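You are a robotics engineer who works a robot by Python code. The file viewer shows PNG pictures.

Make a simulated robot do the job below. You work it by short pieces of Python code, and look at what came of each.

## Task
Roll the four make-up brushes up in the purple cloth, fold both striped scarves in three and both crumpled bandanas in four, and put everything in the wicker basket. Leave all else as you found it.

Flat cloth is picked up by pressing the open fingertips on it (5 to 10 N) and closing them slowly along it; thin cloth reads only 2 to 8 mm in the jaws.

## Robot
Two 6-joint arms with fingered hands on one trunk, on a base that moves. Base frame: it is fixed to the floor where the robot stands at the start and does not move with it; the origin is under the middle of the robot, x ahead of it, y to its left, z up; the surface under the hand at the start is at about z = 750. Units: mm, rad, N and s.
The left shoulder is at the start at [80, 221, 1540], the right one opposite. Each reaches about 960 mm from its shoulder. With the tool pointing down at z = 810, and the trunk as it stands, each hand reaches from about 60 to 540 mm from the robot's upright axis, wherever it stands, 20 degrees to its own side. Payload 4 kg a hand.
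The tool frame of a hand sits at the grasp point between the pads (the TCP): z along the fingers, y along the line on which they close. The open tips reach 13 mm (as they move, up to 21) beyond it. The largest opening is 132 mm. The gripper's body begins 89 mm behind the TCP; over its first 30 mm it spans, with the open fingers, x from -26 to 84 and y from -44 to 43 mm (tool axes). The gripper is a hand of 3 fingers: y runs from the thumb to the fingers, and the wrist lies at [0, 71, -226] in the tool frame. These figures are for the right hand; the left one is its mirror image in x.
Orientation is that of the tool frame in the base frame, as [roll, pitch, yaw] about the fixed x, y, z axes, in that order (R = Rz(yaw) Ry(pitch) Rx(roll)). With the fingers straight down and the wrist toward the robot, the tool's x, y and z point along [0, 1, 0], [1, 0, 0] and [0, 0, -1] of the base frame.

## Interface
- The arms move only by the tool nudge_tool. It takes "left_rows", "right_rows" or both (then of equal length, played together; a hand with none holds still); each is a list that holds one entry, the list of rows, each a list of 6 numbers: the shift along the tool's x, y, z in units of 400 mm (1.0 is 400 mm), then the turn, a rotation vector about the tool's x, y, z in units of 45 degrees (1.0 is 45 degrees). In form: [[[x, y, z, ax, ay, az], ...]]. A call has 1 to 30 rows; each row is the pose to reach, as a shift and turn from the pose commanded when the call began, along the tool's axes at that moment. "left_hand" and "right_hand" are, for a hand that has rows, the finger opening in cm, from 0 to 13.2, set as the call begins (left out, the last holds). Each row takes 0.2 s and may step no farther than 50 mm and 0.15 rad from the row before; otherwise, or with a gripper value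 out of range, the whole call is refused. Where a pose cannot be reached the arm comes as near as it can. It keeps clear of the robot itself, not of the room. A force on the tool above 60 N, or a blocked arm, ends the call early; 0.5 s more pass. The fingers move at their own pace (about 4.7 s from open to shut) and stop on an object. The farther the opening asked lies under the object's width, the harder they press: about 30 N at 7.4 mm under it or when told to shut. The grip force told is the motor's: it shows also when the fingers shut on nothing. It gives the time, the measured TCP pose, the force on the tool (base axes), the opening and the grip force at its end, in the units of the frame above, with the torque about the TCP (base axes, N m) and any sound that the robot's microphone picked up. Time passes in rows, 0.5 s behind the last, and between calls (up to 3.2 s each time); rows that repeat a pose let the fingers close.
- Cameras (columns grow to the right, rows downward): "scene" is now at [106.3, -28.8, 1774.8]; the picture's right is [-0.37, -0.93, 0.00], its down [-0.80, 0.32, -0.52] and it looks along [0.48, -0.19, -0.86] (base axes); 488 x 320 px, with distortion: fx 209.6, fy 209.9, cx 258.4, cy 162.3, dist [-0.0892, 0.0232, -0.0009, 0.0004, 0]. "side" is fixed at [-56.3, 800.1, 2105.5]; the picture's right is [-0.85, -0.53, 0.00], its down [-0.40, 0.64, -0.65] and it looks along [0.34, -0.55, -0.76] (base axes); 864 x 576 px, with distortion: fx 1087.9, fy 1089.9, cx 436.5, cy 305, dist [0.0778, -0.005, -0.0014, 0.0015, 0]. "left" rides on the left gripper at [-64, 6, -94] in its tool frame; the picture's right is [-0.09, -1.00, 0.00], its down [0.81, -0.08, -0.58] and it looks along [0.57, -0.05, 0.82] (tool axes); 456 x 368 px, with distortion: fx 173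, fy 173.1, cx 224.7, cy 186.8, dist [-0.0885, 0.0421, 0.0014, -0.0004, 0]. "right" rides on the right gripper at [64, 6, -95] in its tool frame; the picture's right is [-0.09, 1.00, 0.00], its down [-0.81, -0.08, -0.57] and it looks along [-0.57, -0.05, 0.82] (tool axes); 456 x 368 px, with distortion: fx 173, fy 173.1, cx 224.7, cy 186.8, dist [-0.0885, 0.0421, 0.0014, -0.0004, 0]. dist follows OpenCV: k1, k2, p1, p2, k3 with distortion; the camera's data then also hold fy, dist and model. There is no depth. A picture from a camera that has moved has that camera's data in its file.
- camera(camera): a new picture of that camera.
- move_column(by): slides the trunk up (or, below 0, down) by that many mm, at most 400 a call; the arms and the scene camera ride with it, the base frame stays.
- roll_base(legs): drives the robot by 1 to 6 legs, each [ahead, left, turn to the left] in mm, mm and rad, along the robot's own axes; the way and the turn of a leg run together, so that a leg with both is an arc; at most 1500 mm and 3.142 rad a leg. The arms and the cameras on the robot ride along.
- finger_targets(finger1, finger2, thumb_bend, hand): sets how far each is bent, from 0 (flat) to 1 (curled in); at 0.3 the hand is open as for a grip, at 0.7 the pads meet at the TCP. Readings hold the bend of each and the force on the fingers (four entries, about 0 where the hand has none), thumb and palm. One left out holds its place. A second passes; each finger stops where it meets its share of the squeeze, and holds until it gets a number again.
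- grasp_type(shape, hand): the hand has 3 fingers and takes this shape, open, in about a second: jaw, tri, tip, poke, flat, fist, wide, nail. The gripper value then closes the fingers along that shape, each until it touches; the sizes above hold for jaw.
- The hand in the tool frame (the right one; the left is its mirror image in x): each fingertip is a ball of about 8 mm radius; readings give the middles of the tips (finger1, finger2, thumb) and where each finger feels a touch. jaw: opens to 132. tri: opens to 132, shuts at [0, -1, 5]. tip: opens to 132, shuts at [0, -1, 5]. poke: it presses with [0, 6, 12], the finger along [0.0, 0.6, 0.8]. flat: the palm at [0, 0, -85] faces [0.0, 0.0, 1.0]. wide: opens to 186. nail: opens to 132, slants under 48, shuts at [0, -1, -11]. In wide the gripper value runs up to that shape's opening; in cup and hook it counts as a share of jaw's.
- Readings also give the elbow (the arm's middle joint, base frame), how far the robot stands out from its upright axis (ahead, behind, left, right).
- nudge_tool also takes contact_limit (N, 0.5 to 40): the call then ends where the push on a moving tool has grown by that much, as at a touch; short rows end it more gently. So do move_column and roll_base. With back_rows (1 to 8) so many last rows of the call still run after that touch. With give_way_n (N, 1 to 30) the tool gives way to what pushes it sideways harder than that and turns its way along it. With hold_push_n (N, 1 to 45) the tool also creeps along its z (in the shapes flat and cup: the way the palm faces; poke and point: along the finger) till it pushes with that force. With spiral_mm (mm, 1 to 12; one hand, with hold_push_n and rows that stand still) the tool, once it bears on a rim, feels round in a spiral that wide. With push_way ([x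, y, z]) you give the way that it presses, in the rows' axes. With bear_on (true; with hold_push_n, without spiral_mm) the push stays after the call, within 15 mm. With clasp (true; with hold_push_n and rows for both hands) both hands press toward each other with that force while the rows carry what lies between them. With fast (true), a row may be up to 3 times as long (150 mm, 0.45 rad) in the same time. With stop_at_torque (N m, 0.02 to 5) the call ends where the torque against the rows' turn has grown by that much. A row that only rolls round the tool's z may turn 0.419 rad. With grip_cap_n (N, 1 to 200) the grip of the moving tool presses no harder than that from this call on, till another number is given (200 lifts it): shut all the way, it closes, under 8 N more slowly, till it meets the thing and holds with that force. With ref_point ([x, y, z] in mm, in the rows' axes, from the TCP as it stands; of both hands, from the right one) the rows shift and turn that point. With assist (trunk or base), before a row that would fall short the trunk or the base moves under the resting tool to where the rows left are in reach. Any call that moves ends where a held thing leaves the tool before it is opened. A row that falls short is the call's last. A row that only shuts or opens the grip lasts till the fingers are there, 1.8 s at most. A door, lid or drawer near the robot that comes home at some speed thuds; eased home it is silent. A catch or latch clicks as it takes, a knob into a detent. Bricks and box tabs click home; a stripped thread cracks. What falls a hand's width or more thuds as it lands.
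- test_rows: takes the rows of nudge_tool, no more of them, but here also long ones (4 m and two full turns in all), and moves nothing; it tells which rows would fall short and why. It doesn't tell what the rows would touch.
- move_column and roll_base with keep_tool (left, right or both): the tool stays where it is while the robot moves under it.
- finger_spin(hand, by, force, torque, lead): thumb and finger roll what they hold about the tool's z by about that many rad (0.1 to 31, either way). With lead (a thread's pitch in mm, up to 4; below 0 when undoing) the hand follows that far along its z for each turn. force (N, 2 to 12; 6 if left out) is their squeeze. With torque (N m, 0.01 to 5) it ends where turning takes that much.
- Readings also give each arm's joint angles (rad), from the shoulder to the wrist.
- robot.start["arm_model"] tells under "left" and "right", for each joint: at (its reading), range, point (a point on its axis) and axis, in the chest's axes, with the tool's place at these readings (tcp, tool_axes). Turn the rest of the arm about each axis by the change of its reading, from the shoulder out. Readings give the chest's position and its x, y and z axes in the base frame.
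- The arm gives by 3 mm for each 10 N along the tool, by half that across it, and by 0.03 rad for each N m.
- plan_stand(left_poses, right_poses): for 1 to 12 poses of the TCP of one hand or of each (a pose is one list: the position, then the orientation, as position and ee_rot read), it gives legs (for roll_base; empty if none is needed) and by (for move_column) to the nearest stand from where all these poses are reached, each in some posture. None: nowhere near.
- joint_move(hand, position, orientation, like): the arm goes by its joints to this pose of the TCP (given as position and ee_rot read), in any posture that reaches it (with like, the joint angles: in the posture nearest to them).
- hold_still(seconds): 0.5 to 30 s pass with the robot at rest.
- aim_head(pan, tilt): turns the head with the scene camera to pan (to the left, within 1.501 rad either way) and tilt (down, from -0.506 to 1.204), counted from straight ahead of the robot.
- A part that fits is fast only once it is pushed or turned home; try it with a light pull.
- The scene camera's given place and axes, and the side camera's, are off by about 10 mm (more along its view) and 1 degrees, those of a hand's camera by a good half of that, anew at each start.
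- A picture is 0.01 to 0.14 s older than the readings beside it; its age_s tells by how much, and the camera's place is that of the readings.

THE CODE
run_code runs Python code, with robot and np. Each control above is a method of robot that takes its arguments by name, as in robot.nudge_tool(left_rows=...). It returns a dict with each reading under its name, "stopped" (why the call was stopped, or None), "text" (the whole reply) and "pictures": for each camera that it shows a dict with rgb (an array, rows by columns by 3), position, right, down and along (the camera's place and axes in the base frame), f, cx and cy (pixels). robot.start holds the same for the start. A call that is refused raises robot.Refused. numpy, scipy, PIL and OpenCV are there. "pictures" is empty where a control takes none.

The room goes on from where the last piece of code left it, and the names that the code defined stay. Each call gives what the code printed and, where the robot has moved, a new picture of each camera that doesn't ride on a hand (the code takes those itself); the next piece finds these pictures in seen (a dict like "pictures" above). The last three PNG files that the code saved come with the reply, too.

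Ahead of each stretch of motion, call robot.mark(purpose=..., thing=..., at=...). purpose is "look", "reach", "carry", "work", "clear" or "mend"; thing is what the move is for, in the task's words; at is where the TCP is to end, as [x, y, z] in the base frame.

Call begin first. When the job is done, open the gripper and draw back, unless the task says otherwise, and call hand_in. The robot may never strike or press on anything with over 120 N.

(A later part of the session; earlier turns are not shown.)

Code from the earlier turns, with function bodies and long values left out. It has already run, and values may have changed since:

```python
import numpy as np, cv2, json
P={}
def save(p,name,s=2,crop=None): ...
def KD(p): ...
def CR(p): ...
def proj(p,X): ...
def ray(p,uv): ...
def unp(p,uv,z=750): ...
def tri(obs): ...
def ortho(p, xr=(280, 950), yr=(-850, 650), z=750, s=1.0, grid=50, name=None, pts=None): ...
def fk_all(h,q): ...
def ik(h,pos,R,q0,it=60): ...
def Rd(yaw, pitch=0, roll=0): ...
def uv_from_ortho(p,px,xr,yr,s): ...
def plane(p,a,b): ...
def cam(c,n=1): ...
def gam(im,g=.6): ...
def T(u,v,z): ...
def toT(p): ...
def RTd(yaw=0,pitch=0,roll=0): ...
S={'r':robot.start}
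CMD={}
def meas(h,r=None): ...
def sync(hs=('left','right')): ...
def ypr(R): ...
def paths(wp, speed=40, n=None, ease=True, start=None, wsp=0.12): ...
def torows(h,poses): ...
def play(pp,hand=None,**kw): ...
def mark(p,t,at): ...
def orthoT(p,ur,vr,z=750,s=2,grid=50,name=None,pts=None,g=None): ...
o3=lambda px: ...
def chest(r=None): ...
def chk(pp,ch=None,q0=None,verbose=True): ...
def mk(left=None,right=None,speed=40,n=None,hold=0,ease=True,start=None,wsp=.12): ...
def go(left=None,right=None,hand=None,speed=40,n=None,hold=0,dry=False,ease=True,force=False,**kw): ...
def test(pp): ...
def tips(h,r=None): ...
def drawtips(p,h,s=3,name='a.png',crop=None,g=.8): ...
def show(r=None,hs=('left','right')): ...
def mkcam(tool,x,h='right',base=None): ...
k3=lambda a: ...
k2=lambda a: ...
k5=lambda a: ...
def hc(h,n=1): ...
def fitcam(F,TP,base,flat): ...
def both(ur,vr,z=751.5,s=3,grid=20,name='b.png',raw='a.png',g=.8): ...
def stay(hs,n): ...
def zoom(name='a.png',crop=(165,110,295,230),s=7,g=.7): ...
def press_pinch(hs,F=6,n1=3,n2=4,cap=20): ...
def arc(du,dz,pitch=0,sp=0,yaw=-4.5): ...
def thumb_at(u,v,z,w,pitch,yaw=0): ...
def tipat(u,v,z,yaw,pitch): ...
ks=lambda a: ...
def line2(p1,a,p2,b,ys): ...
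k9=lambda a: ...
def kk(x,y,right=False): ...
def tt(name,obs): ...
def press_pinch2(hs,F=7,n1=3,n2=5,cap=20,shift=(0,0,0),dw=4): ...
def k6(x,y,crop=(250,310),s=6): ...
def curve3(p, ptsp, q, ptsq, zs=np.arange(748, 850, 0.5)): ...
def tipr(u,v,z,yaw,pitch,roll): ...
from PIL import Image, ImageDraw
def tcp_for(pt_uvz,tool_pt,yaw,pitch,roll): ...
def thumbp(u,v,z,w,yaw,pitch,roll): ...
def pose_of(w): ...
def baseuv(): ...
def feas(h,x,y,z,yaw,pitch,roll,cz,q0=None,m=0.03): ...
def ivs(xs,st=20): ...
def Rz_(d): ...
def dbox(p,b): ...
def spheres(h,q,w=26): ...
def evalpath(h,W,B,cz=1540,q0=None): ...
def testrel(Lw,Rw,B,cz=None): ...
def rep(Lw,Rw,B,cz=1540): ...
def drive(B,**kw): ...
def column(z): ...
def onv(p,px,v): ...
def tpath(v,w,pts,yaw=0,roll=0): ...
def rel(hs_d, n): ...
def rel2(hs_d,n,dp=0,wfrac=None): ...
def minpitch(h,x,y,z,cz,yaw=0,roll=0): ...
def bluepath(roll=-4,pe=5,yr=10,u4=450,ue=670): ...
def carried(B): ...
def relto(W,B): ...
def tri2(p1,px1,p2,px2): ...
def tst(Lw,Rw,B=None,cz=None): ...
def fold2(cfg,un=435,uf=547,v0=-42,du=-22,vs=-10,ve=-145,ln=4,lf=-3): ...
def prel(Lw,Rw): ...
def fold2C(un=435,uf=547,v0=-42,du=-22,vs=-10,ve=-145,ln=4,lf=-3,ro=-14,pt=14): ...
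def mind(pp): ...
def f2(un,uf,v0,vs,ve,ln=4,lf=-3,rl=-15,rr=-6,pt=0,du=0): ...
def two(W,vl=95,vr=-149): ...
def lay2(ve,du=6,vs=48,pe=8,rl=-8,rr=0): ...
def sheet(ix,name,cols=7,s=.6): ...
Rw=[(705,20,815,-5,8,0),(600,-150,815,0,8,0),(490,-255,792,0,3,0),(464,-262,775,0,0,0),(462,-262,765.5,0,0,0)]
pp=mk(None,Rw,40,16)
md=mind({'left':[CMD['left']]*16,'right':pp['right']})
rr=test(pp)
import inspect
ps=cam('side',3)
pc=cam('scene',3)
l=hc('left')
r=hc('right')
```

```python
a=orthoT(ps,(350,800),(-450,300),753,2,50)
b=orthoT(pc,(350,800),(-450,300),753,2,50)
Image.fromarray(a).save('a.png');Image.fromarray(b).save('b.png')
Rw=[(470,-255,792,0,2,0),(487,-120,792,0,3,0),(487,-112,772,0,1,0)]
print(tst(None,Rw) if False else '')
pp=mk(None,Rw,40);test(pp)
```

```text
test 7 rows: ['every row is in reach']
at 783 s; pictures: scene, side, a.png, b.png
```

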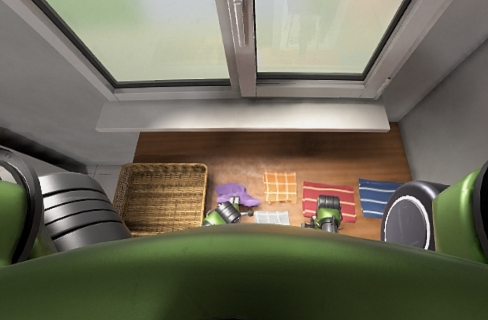

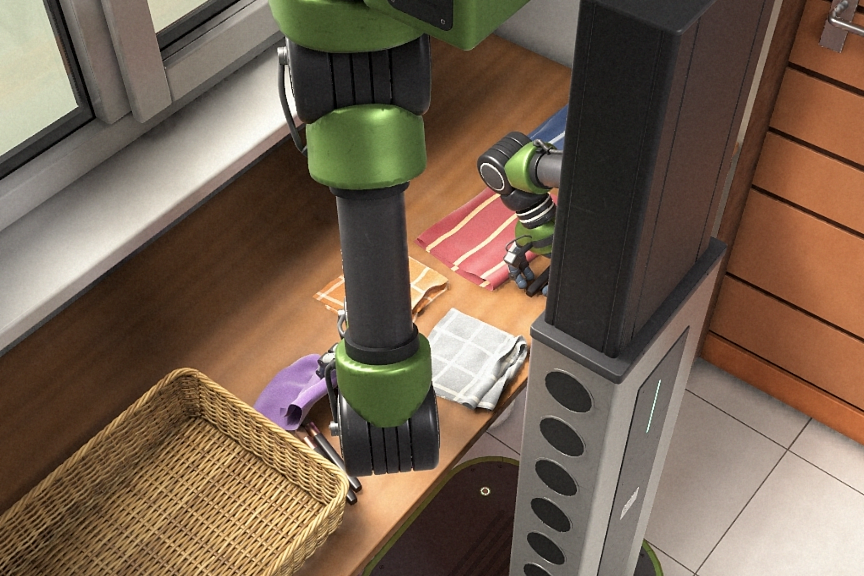

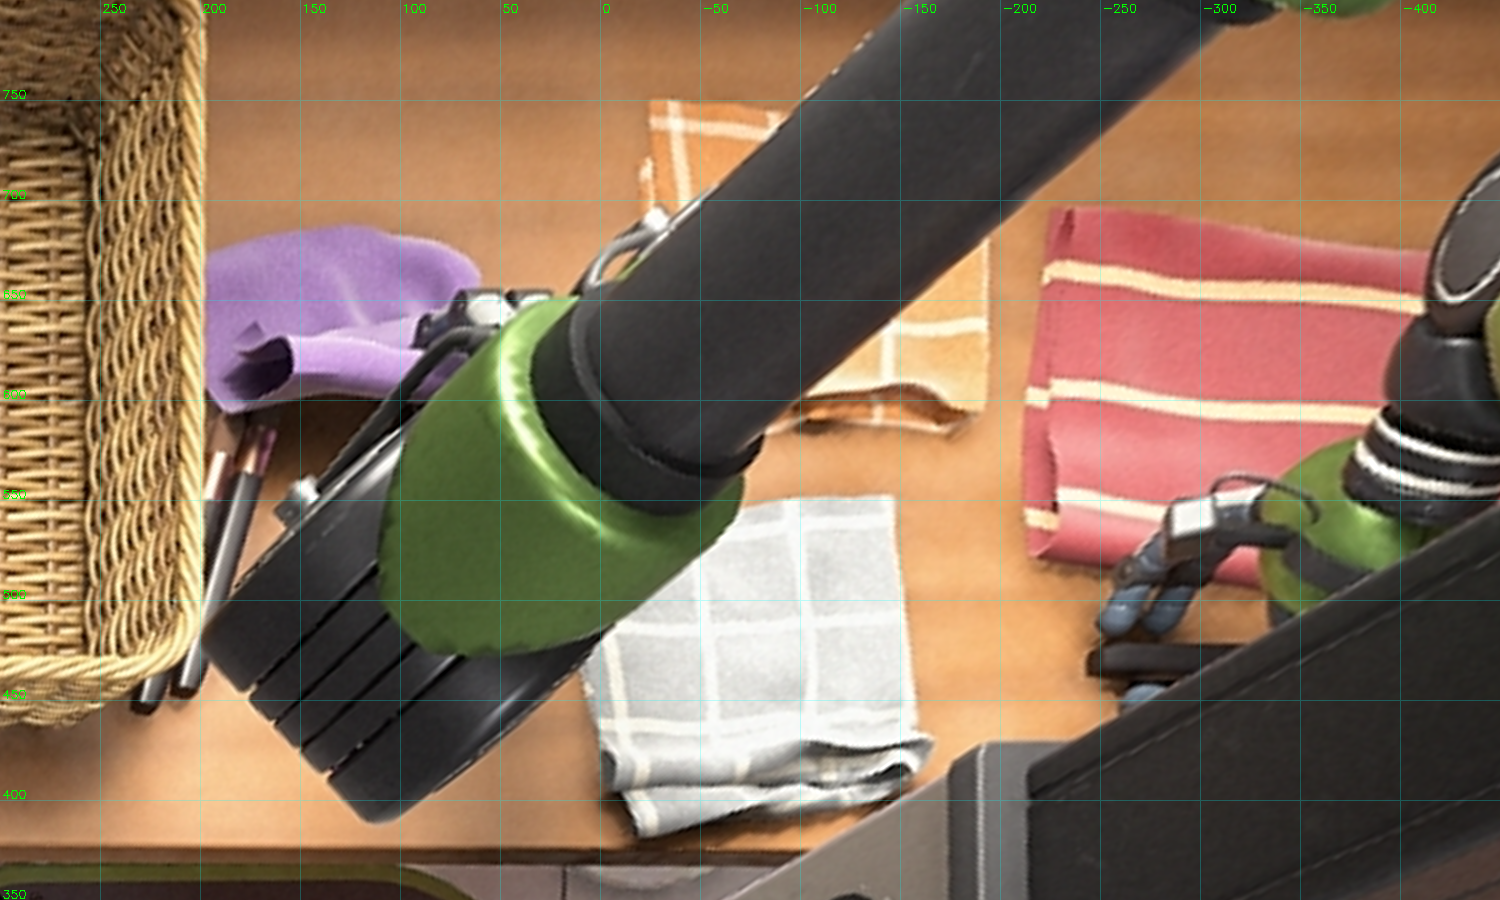

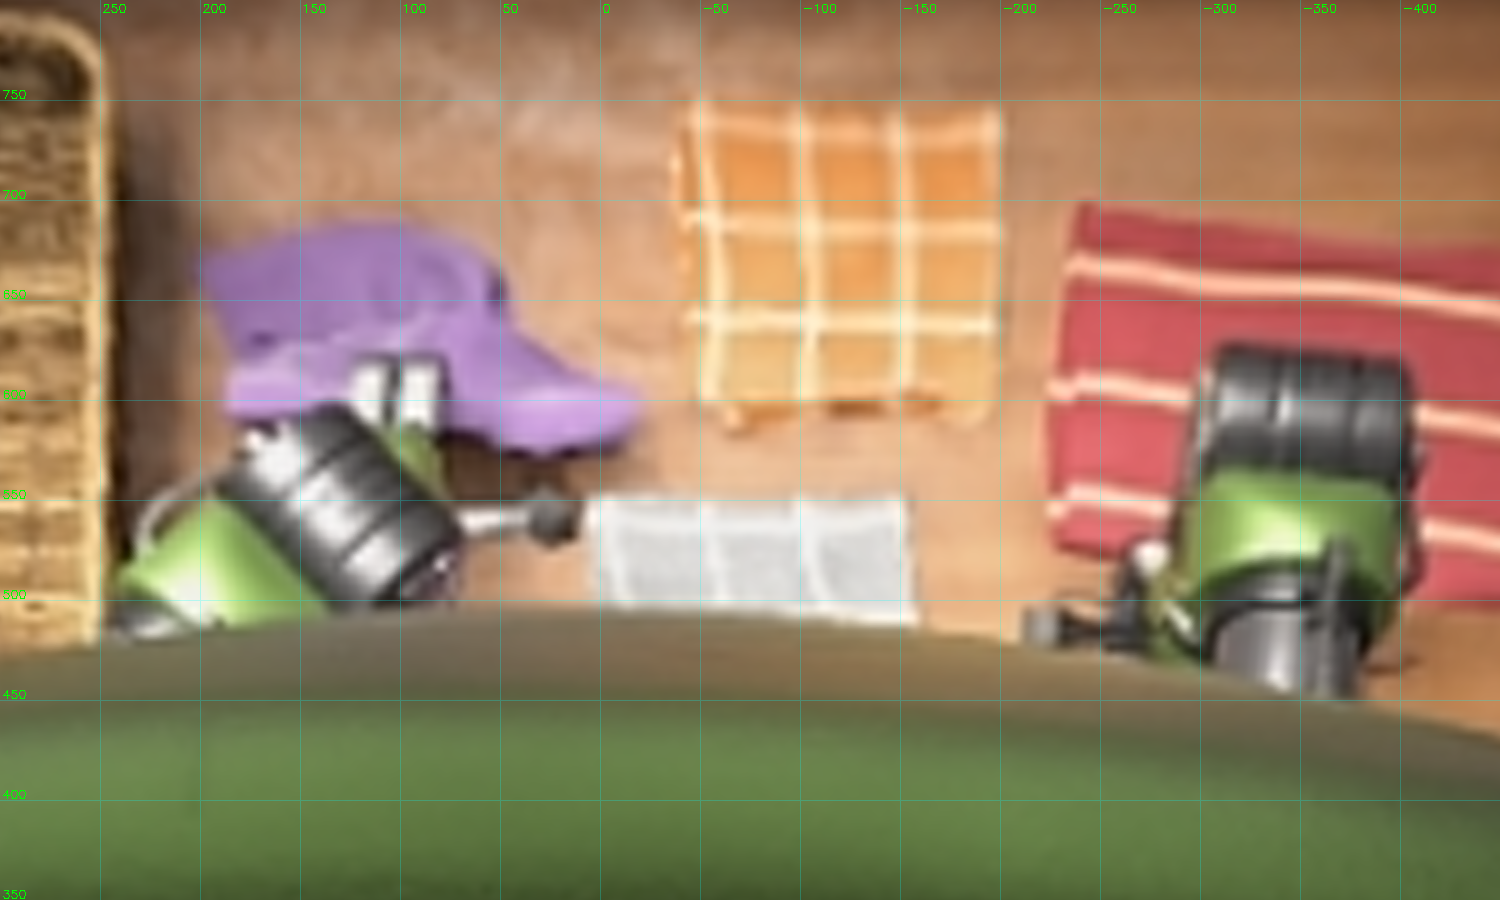

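```python
mark('reach','grey bandana',(487,-112,768))
Rw=[(461,-260,781,0,1,0),(474,-235,795,0,2,0),(487,-130,792,0,3,0),(487,-112,769,0,1,0)]
pp=mk(None,Rw,36);test(pp);print(mind(pp) if 'left' in pp else '')
play(pp,hand={'right':62})
show(hs=['right'])
r=hc('right');save(gam(r['rgb'],.8),'a.png',2)
```

```text
test 7 rows: ['every row is in reach']

t 785.1 stop  base [316. -16.] 0.2 chest z 1528.7
  right uvz [ 485.9 -110.8  767.6] ypr [-0.2  1.3 -0.2] F [-0.8  0.3  0.4] w 61.7 g 0.0 ff [0.0, 0.0, 0.1, 0.0, 0.1, 0.1] q [-0.68 -0.37  1.53  0.41 -1.7   0.63]
  extra {'stops so far': 1}
at 785 s; pictures: scene, side, a.png
```

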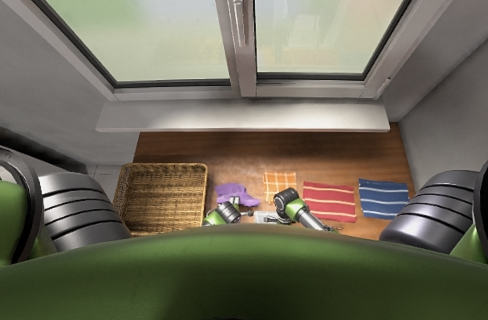

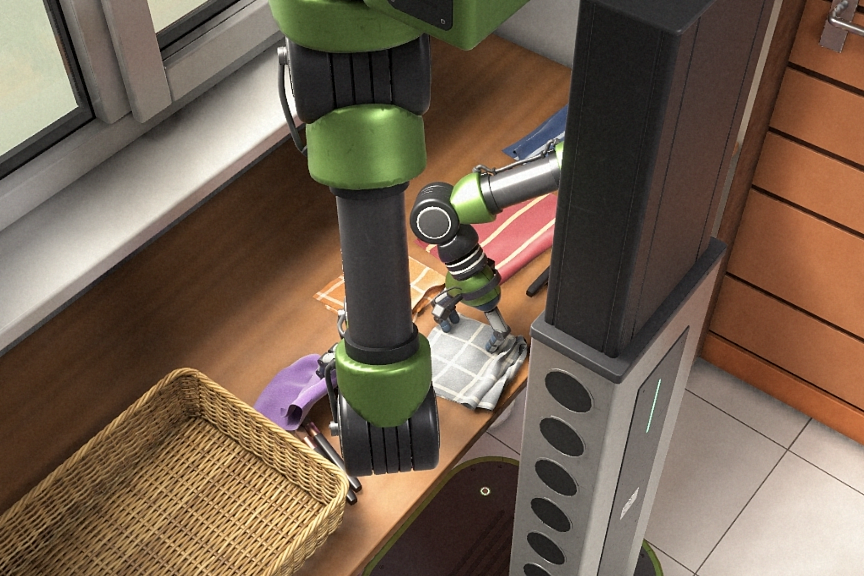

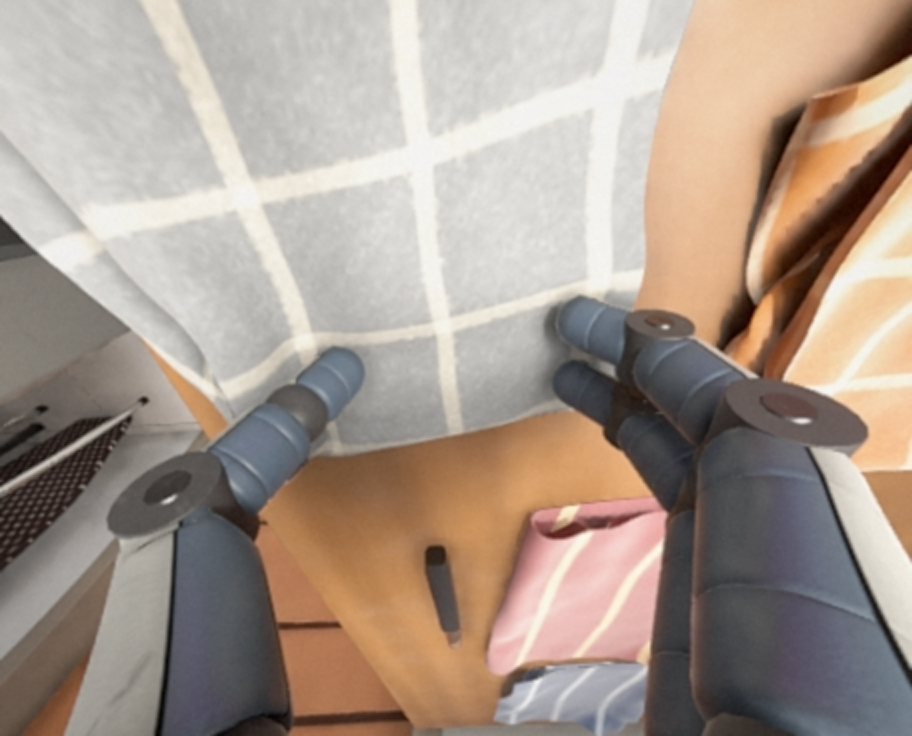

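```python
mark('carry','grey bandana',(492,-157,765))
play(stay(['right'],4),hold_push_n=4)
show(hs=['right'])
z0=toT(meas('right')[0])[2];Fz=S['r']['right_contact_force'][2]
zc=z0-0.3*max(Fz,0)
print(z0,Fz,zc)
pp=mk(None,[(492,-157,zc,0,1,0)],12)
play(pp,hold_push_n=4)
show(hs=['right'])
r=hc('right');save(gam(r['rgb'],.8),'a.png',2)
```

```text
t 786.5 stop  base [316. -16.] 0.2 chest z 1528.8
  right uvz [ 486.  -110.7  766.3] ypr [-0.2  1.3 -0.1] F [-0.9 -0.8  6. ] w 61.9 g 0.1 ff [0.0, 0.0, 0.1, 0.0, 0.0, 0.0] q [-0.68 -0.36  1.52  0.41 -1.7   0.63]
  extra {'left_mean force': [-1.46, -0.42, 1.98], 'right_mean force': [-0.98, -0.15, 3.2], 'stops so far': 1}
766.3 6.0 764.5
t 788.4 stop  base [316. -16.] 0.2 chest z 1528.8
  right uvz [ 492.2 -155.1  766.5] ypr [-0.2  1.1  0.4] F [-1.5  1.6  5.2] w 62.4 g 0.1 ff [0.1, 0.0, 0.1, 0.0, 0.0, 0.0] q [-0.45 -0.41  1.55  0.29 -1.76  0.42]
  extra {'stops so far': 1}
at 789 s; pictures: scene, side, a.png
```

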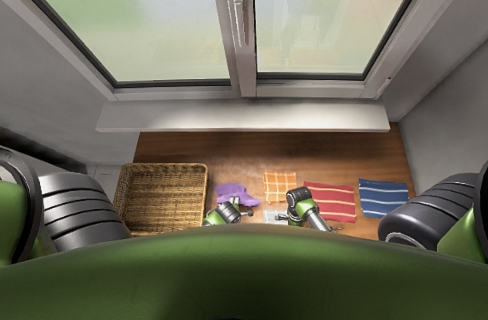

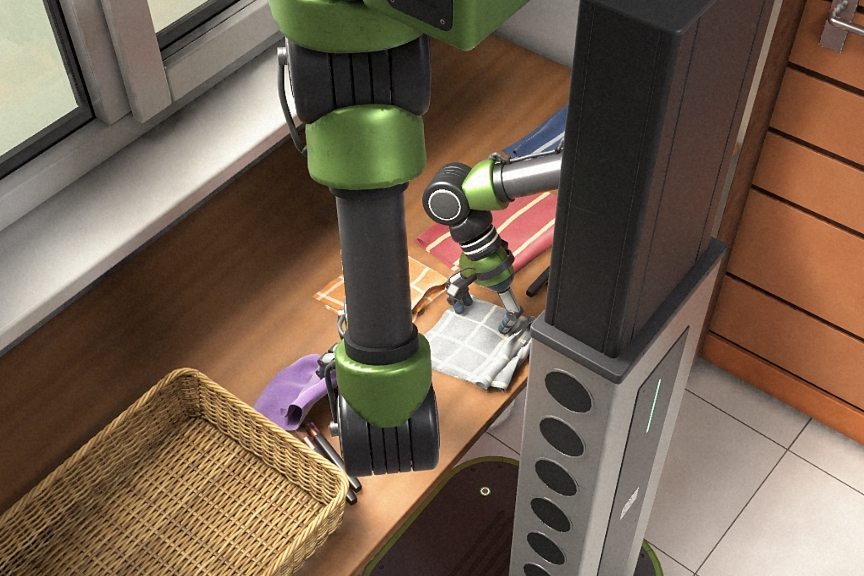

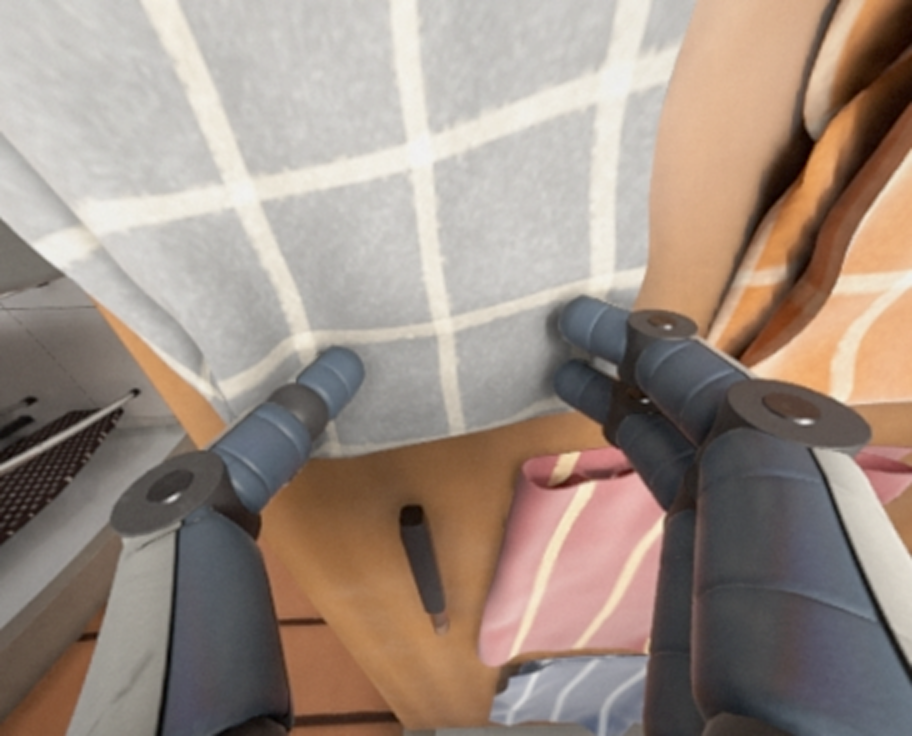

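```python
mark('mend','purple cloth',(628,106,900))
sync(['right'])
Lw=[(595,103,825,0,36,0),(628,106,900,0,25,0)]
Rw=[(493,-156,785,0,2,0),(520,-150,810,0,8,0)]
pp=mk(Lw,Rw,25);test(pp);print(mind(pp));print(tst(Lw,Rw))
```

```text
test 7 rows: ['every row is in reach']
[ 96 100 107 114 121 129 133]
['every row is in reach']
at 789 s; pictures: scene, side
```

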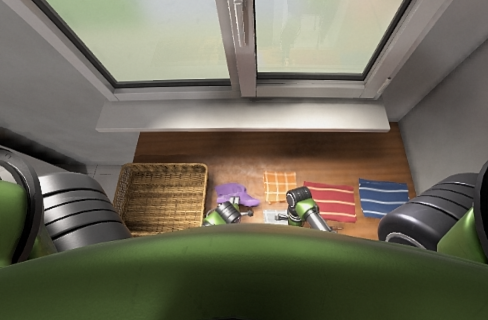

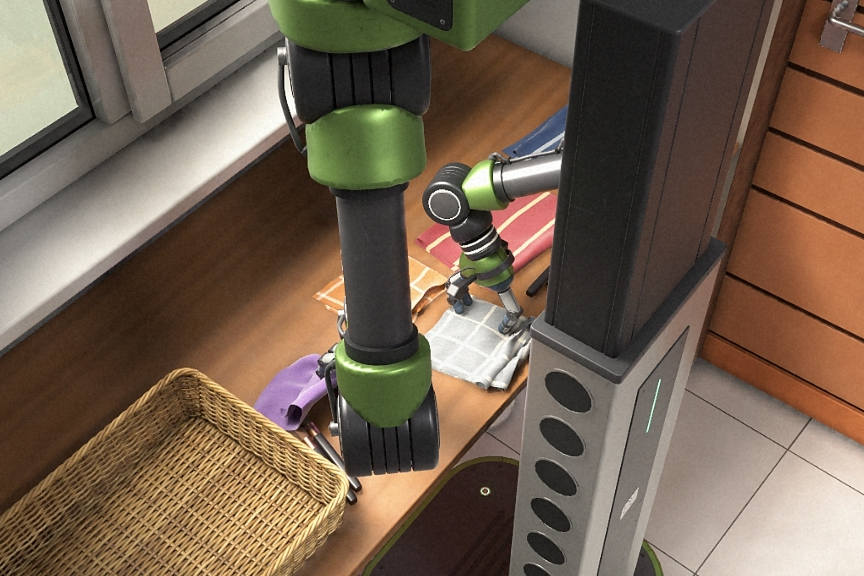

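```python
play(pp)
show()
ps=cam('side',2); pc=cam('scene',2)
save(ps,'a.png',3,(180,220,560,520))
save(pc,'b.png',8,(170,140,330,240))
both(None,None,raw='c.png')
```

```text
t 790.5 stop  base [316. -16.] 0.2 chest z 1528.7
  left uvz [626.2 105.6 900.6] ypr [-0.1 25.   0.1] F [-1.4 -0.8  0.3] w 0.8 g 20.5 ff [0.0, 0.1, 0.0, 0.0, 0.0, 0.0] q [-0.47 -0.42  2.    0.12 -1.81  0.48]
  right uvz [ 519.7 -151.4  808.3] ypr [-0.   7.8 -0.3] F [-1.1  0.4  0.1] w 61.9 g 0.1 ff [0.0, 0.0, 0.0, 0.1, 0.0, 0.1] q [-0.49 -0.46  1.74  0.26 -1.78  0.48]
  extra {'stops so far': 1}
at 792 s; pictures: scene, side, a.png, b.png, c.png
```

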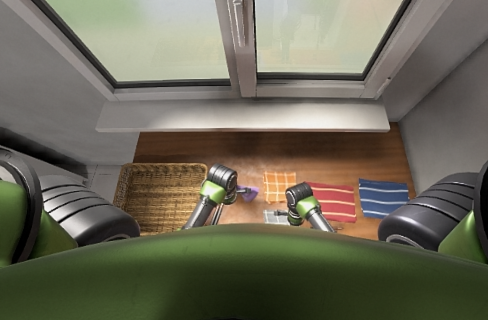

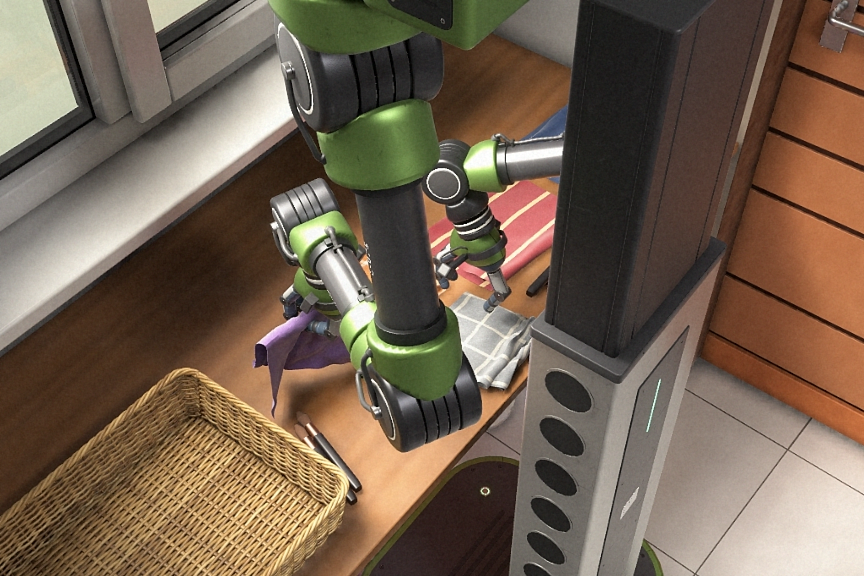

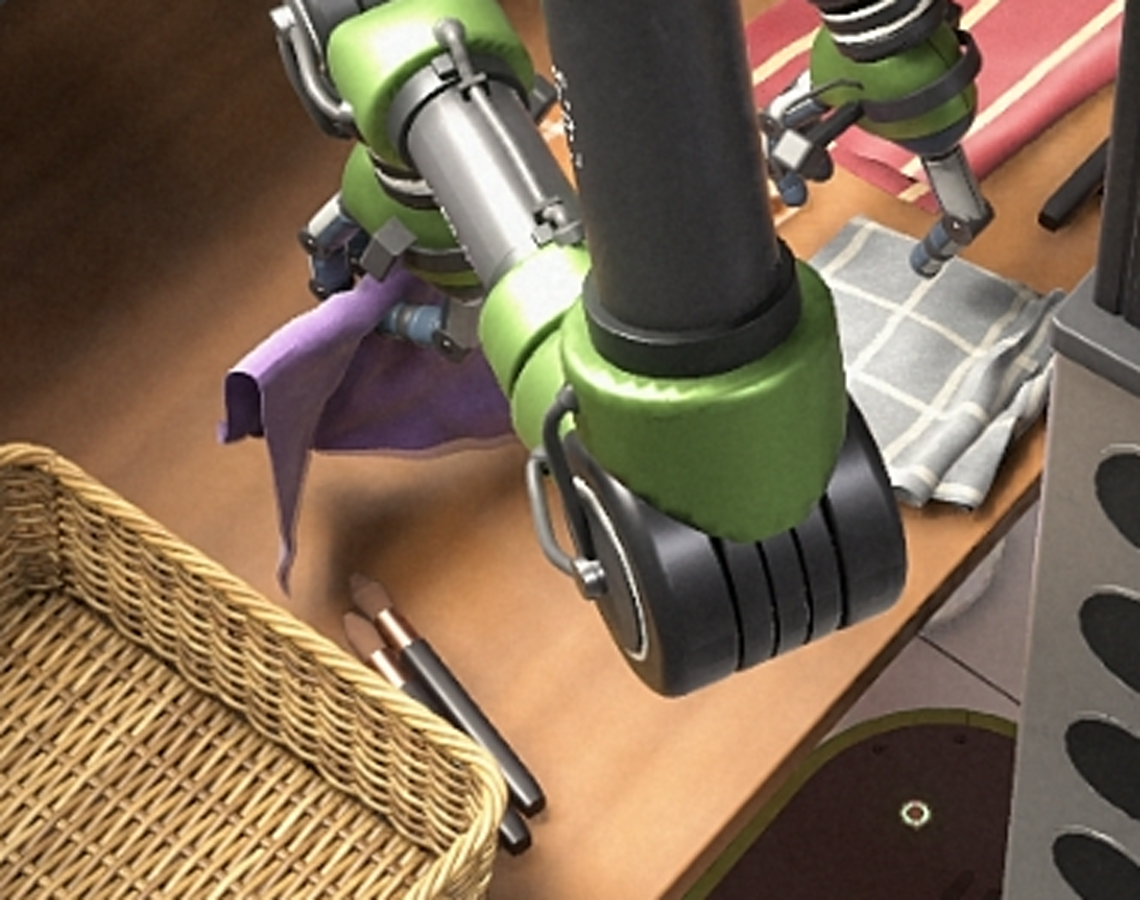

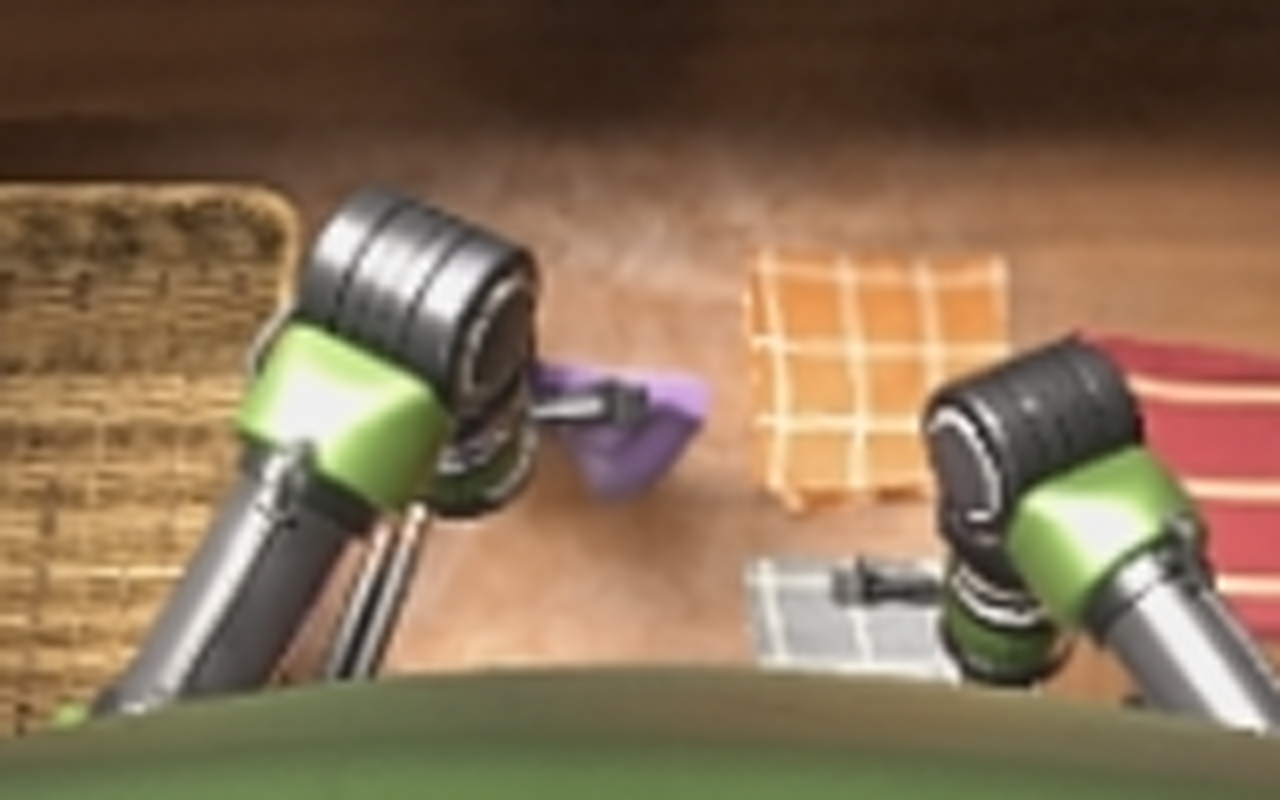

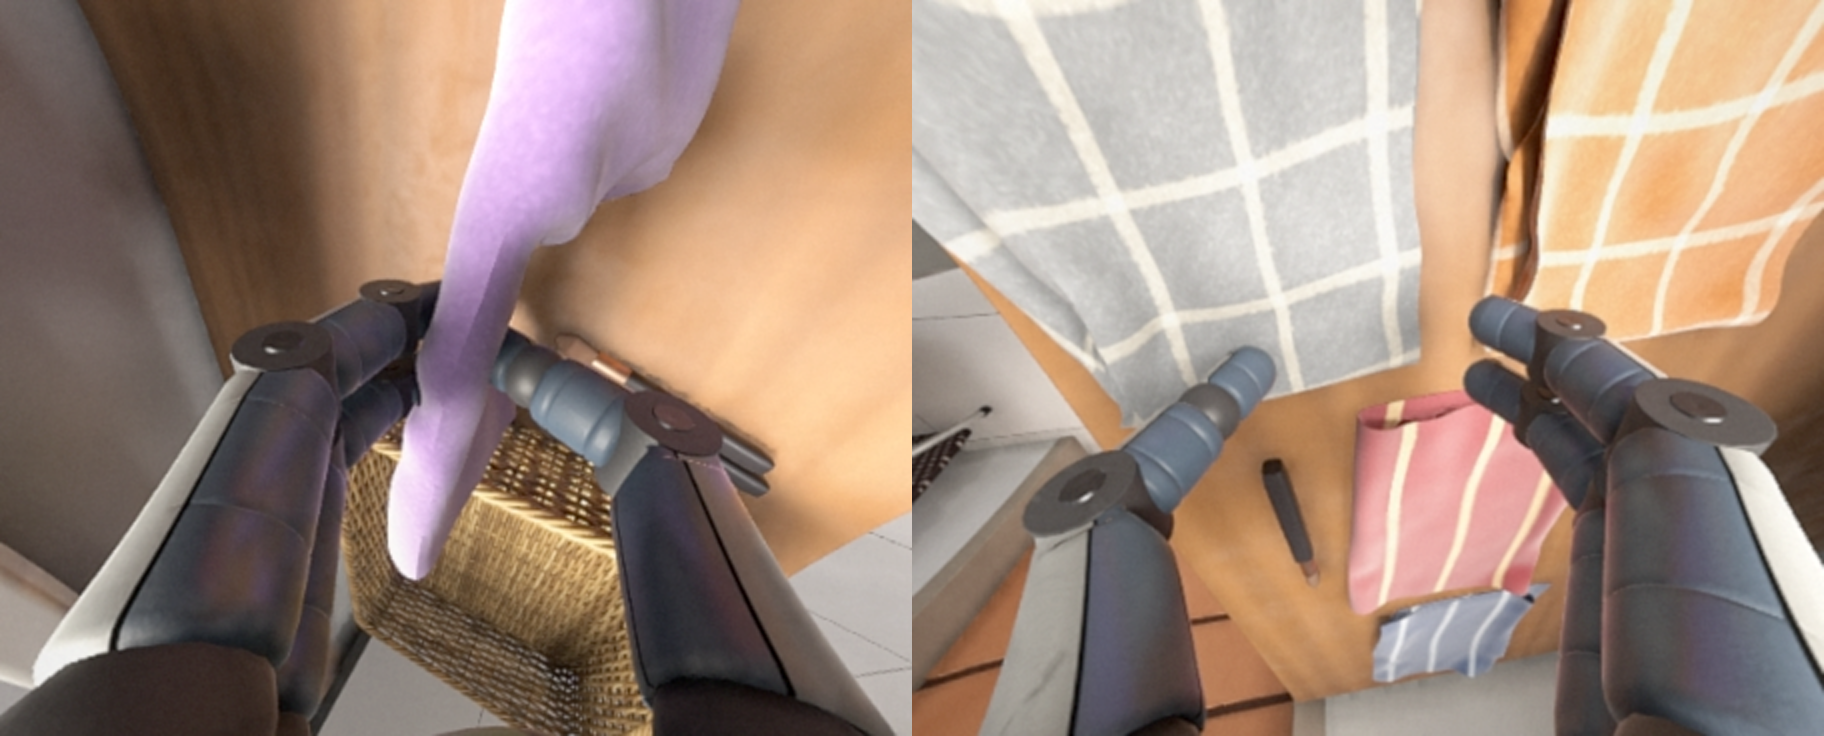

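```python
L=P['left']
tt('left corner',[(ps,(275,418.3)),(L,(256,203))])
def onplane(p,px,axis,val):
    o=toT(p['position']); d=toT(ray(p,px)); t=(val-o[axis])/d[axis]; return np.round(o+t*d)
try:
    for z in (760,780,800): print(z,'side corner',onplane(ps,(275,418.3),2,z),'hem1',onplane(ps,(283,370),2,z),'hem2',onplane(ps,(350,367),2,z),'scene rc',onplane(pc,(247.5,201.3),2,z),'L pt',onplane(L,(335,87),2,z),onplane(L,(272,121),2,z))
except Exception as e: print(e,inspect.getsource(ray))
print(toT(ps['position']),toT(pc['position']))
```

```text
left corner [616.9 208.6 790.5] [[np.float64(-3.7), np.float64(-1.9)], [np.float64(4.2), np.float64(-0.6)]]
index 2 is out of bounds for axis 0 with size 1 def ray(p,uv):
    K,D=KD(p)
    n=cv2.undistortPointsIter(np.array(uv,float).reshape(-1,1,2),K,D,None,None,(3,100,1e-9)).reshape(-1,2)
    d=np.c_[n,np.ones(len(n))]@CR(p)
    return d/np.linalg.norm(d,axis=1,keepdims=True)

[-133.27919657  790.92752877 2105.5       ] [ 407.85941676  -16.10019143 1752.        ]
at 792 s; pictures: none, as the robot has not moved
```

```python
def onplane(p,px,axis,val):
    o=toT(p['position']); d=toT(ray(p,px)[0]); t=(val-o[axis])/d[axis]; return np.round(o+t*d)
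for z in (760,780,800,820): print(z,'side corner',onplane(ps,(275,418.3),2,z),'hem1',onplane(ps,(283,370),2,z),'hem2',onplane(ps,(350,367),2,z),'scene rc',onplane(pc,(247.5,201.3),2,z),'L pt',onplane(L,(335,87),2,z),onplane(L,(272,121),2,z))
print(onplane(ps,(255,366),0,650),onplane(ps,(260,345),0,630),onplane(pc,(258,188),2,895))
```

```text
760 side corner [628. 194. 760.] hem1 [680. 120. 760.] hem2 [601.  53. 760.] scene rc [595.  36. 760.] L pt [577.  56. 760.] [633. 103. 760.]
780 side corner [616. 203. 780.] hem1 [668. 130. 780.] hem2 [590.  64. 780.] scene rc [591.  35. 780.] L pt [579.  55. 780.] [629.  98. 780.]
800 side corner [605. 212. 800.] hem1 [656. 140. 800.] hem2 [579.  75. 800.] scene rc [587.  34. 800.] L pt [580.  55. 800.] [626.  94. 800.]
820 side corner [594. 221. 820.] hem1 [644. 150. 820.] hem2 [568.  86. 820.] scene rc [583.  33. 820.] L pt [582.  55. 820.] [623.  89. 820.]
[650. 194. 870.] [630. 194. 933.] [626. -14. 895.]
at 792 s; pictures: none, as the robot has not moved
```

```python
mark('mend','purple cloth',(750,106,779))
Lw=[(640,106,868,0,25,0),(668,106,846,0,25,0),(750,106,779,0,22,0)]
pp=mk(Lw,None,20);test(pp)
print(tst(Lw,None) if False else '')
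play(pp)
show(hs=['left'])
ps=cam('side',2); pc=cam('scene',2)
save(ps,'a.png',3,(130,220,510,520))
Image.fromarray(orthoT(pc,(450,850),(-100,300),753,3,50)).save('b.png')
l=hc('left');save(gam(l['rgb'],.8),'c.png',2)
```

```text
test 11 rows: ['every row is in reach']

t 794.7 stop  base [316. -16.] 0.2 chest z 1528.7
  left uvz [748.6 105.3 779. ] ypr [-0.2 22.   0.1] F [-1.6 -0.4  1.4] w 1.3 g 11.1 ff [0.0, 0.1, 0.0, 0.0, 0.1, 0.0] q [-0.3  -0.01  1.28  0.09 -1.57  0.28]
  extra {'stops so far': 1}
at 795 s; pictures: scene, side, a.png, b.png, c.png
```

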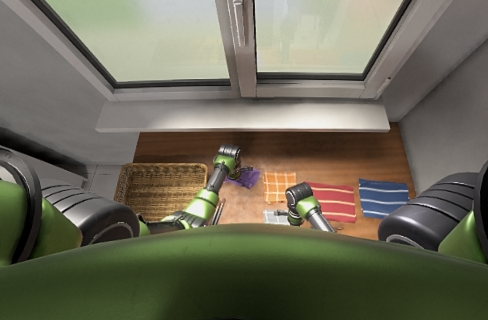

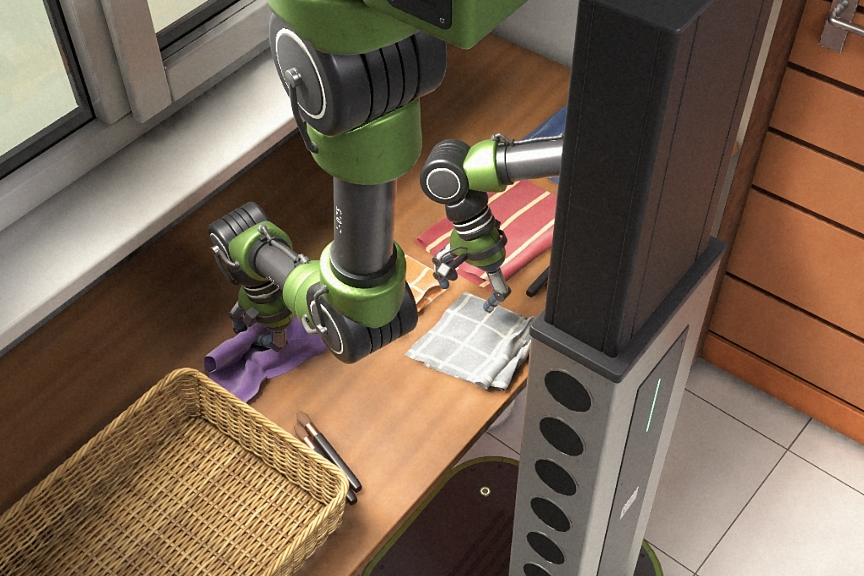

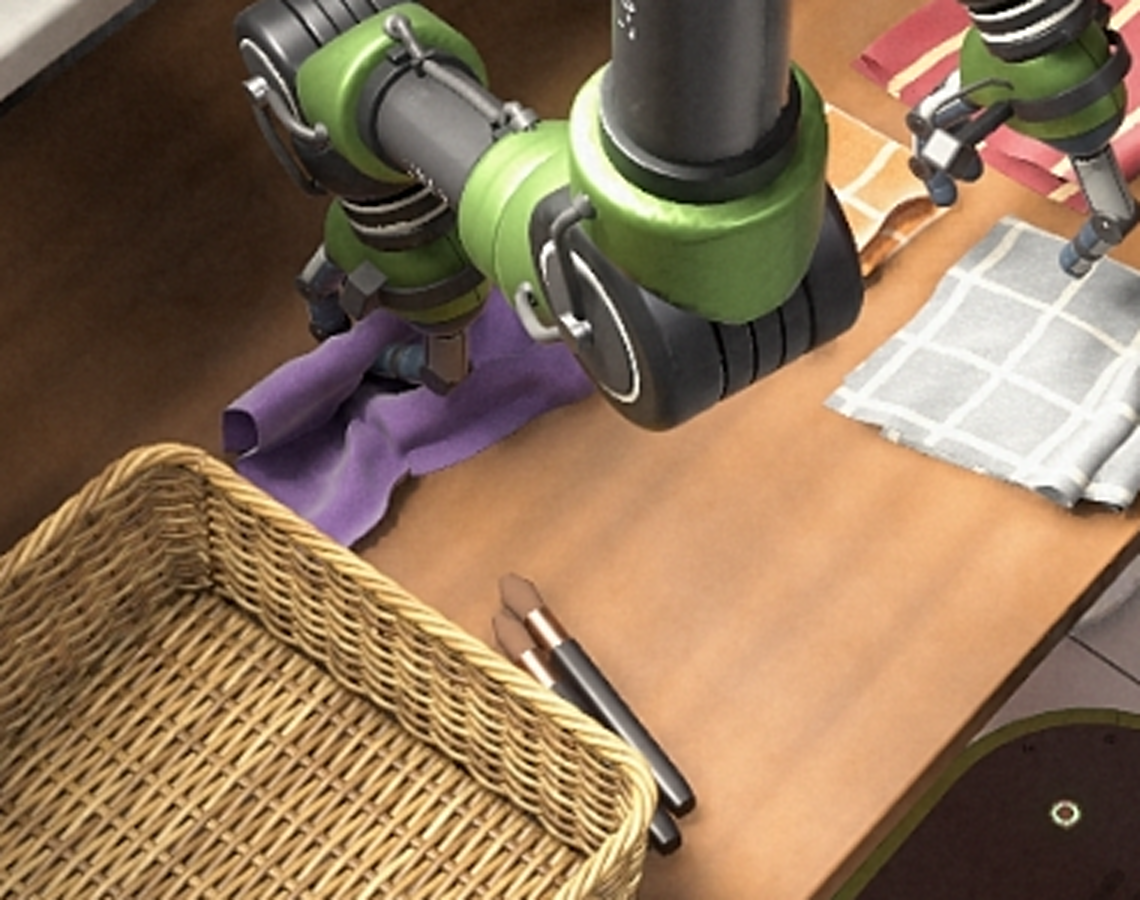

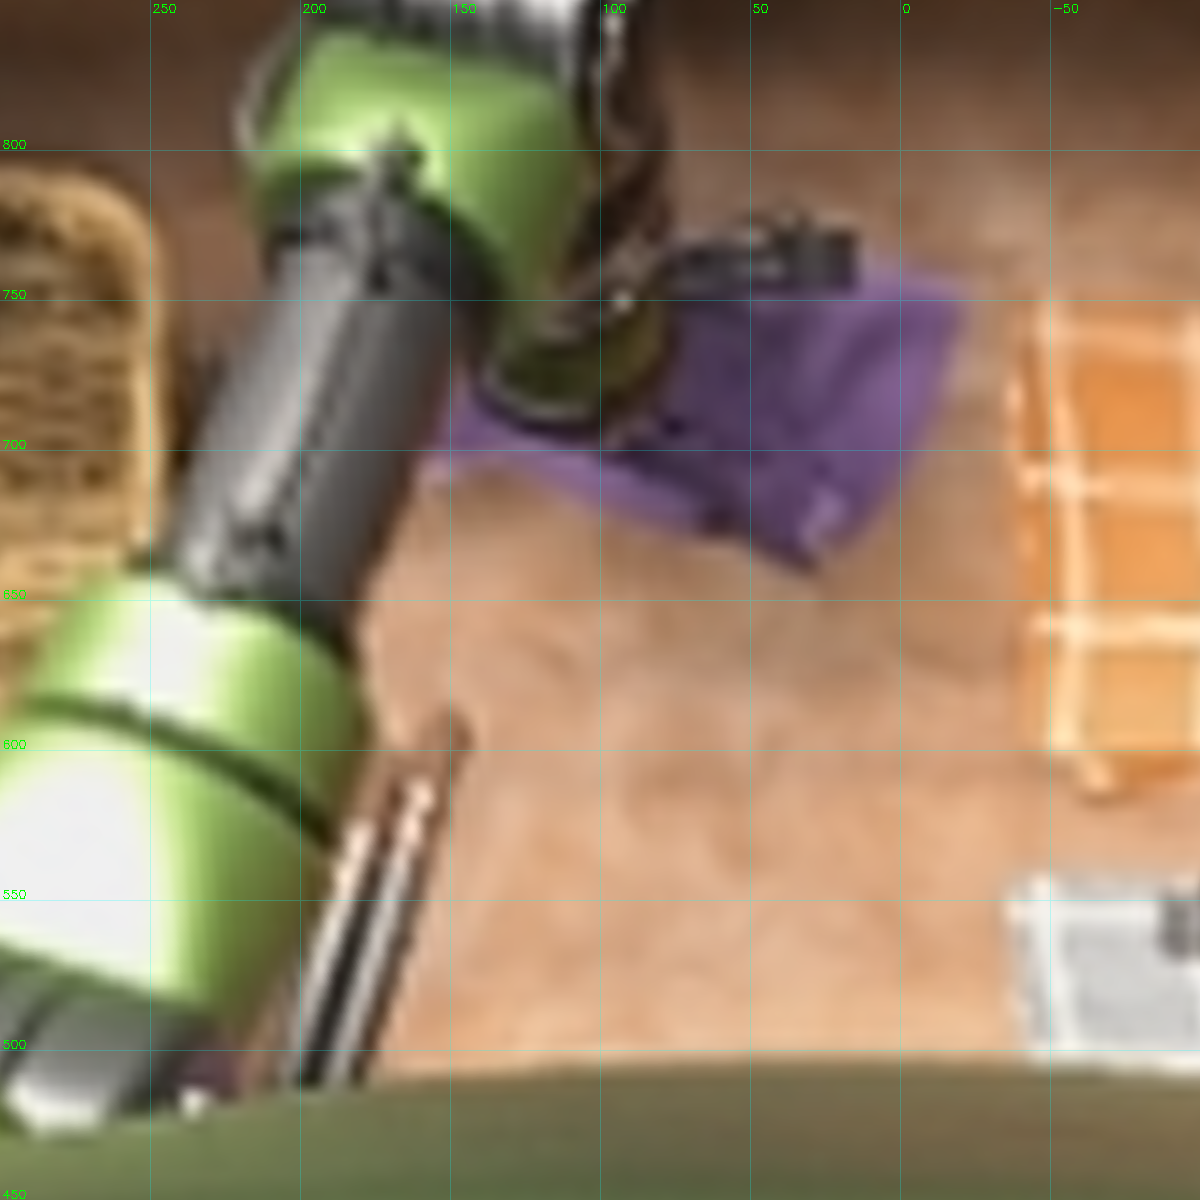

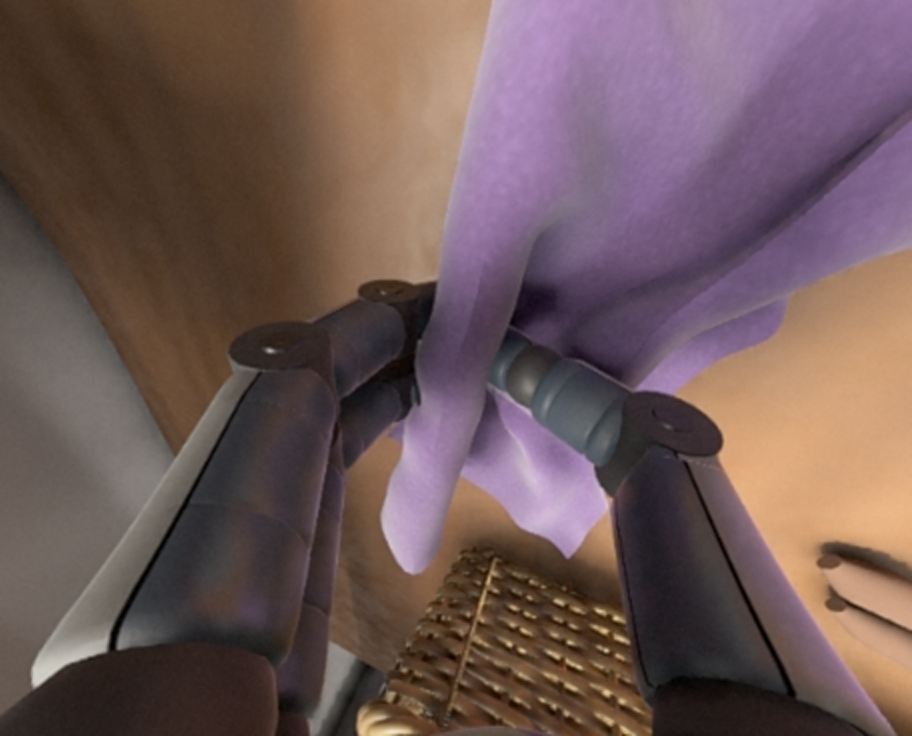

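```python
mark('clear','purple cloth',(690,130,850))
pp=mk([(756,106,777,0,20,0)],None,n=6,speed=2) if False else mk([(756,106,777,0,20,0)],None,1.2)
print(len(pp['left']))
play(pp,hand={'left':44})
show(hs=['left'])
l=hc('left');save(gam(l['rgb'],.8),'c.png',2)
```

```text
7
t 796.4 stop  base [316. -16.] 0.2 chest z 1528.7
  left uvz [754.6 105.6 777.1] ypr [-0.1 20.3  0.3] F [-1.6 -0.3  0.5] w 44.1 g 0.2 ff [0.0, 0.0, 0.0, 0.0, 0.1, 0.0] q [-0.28  0.02  1.24  0.09 -1.59  0.27]
  extra {'stops so far': 1}
at 796 s; pictures: scene, side, c.png
```

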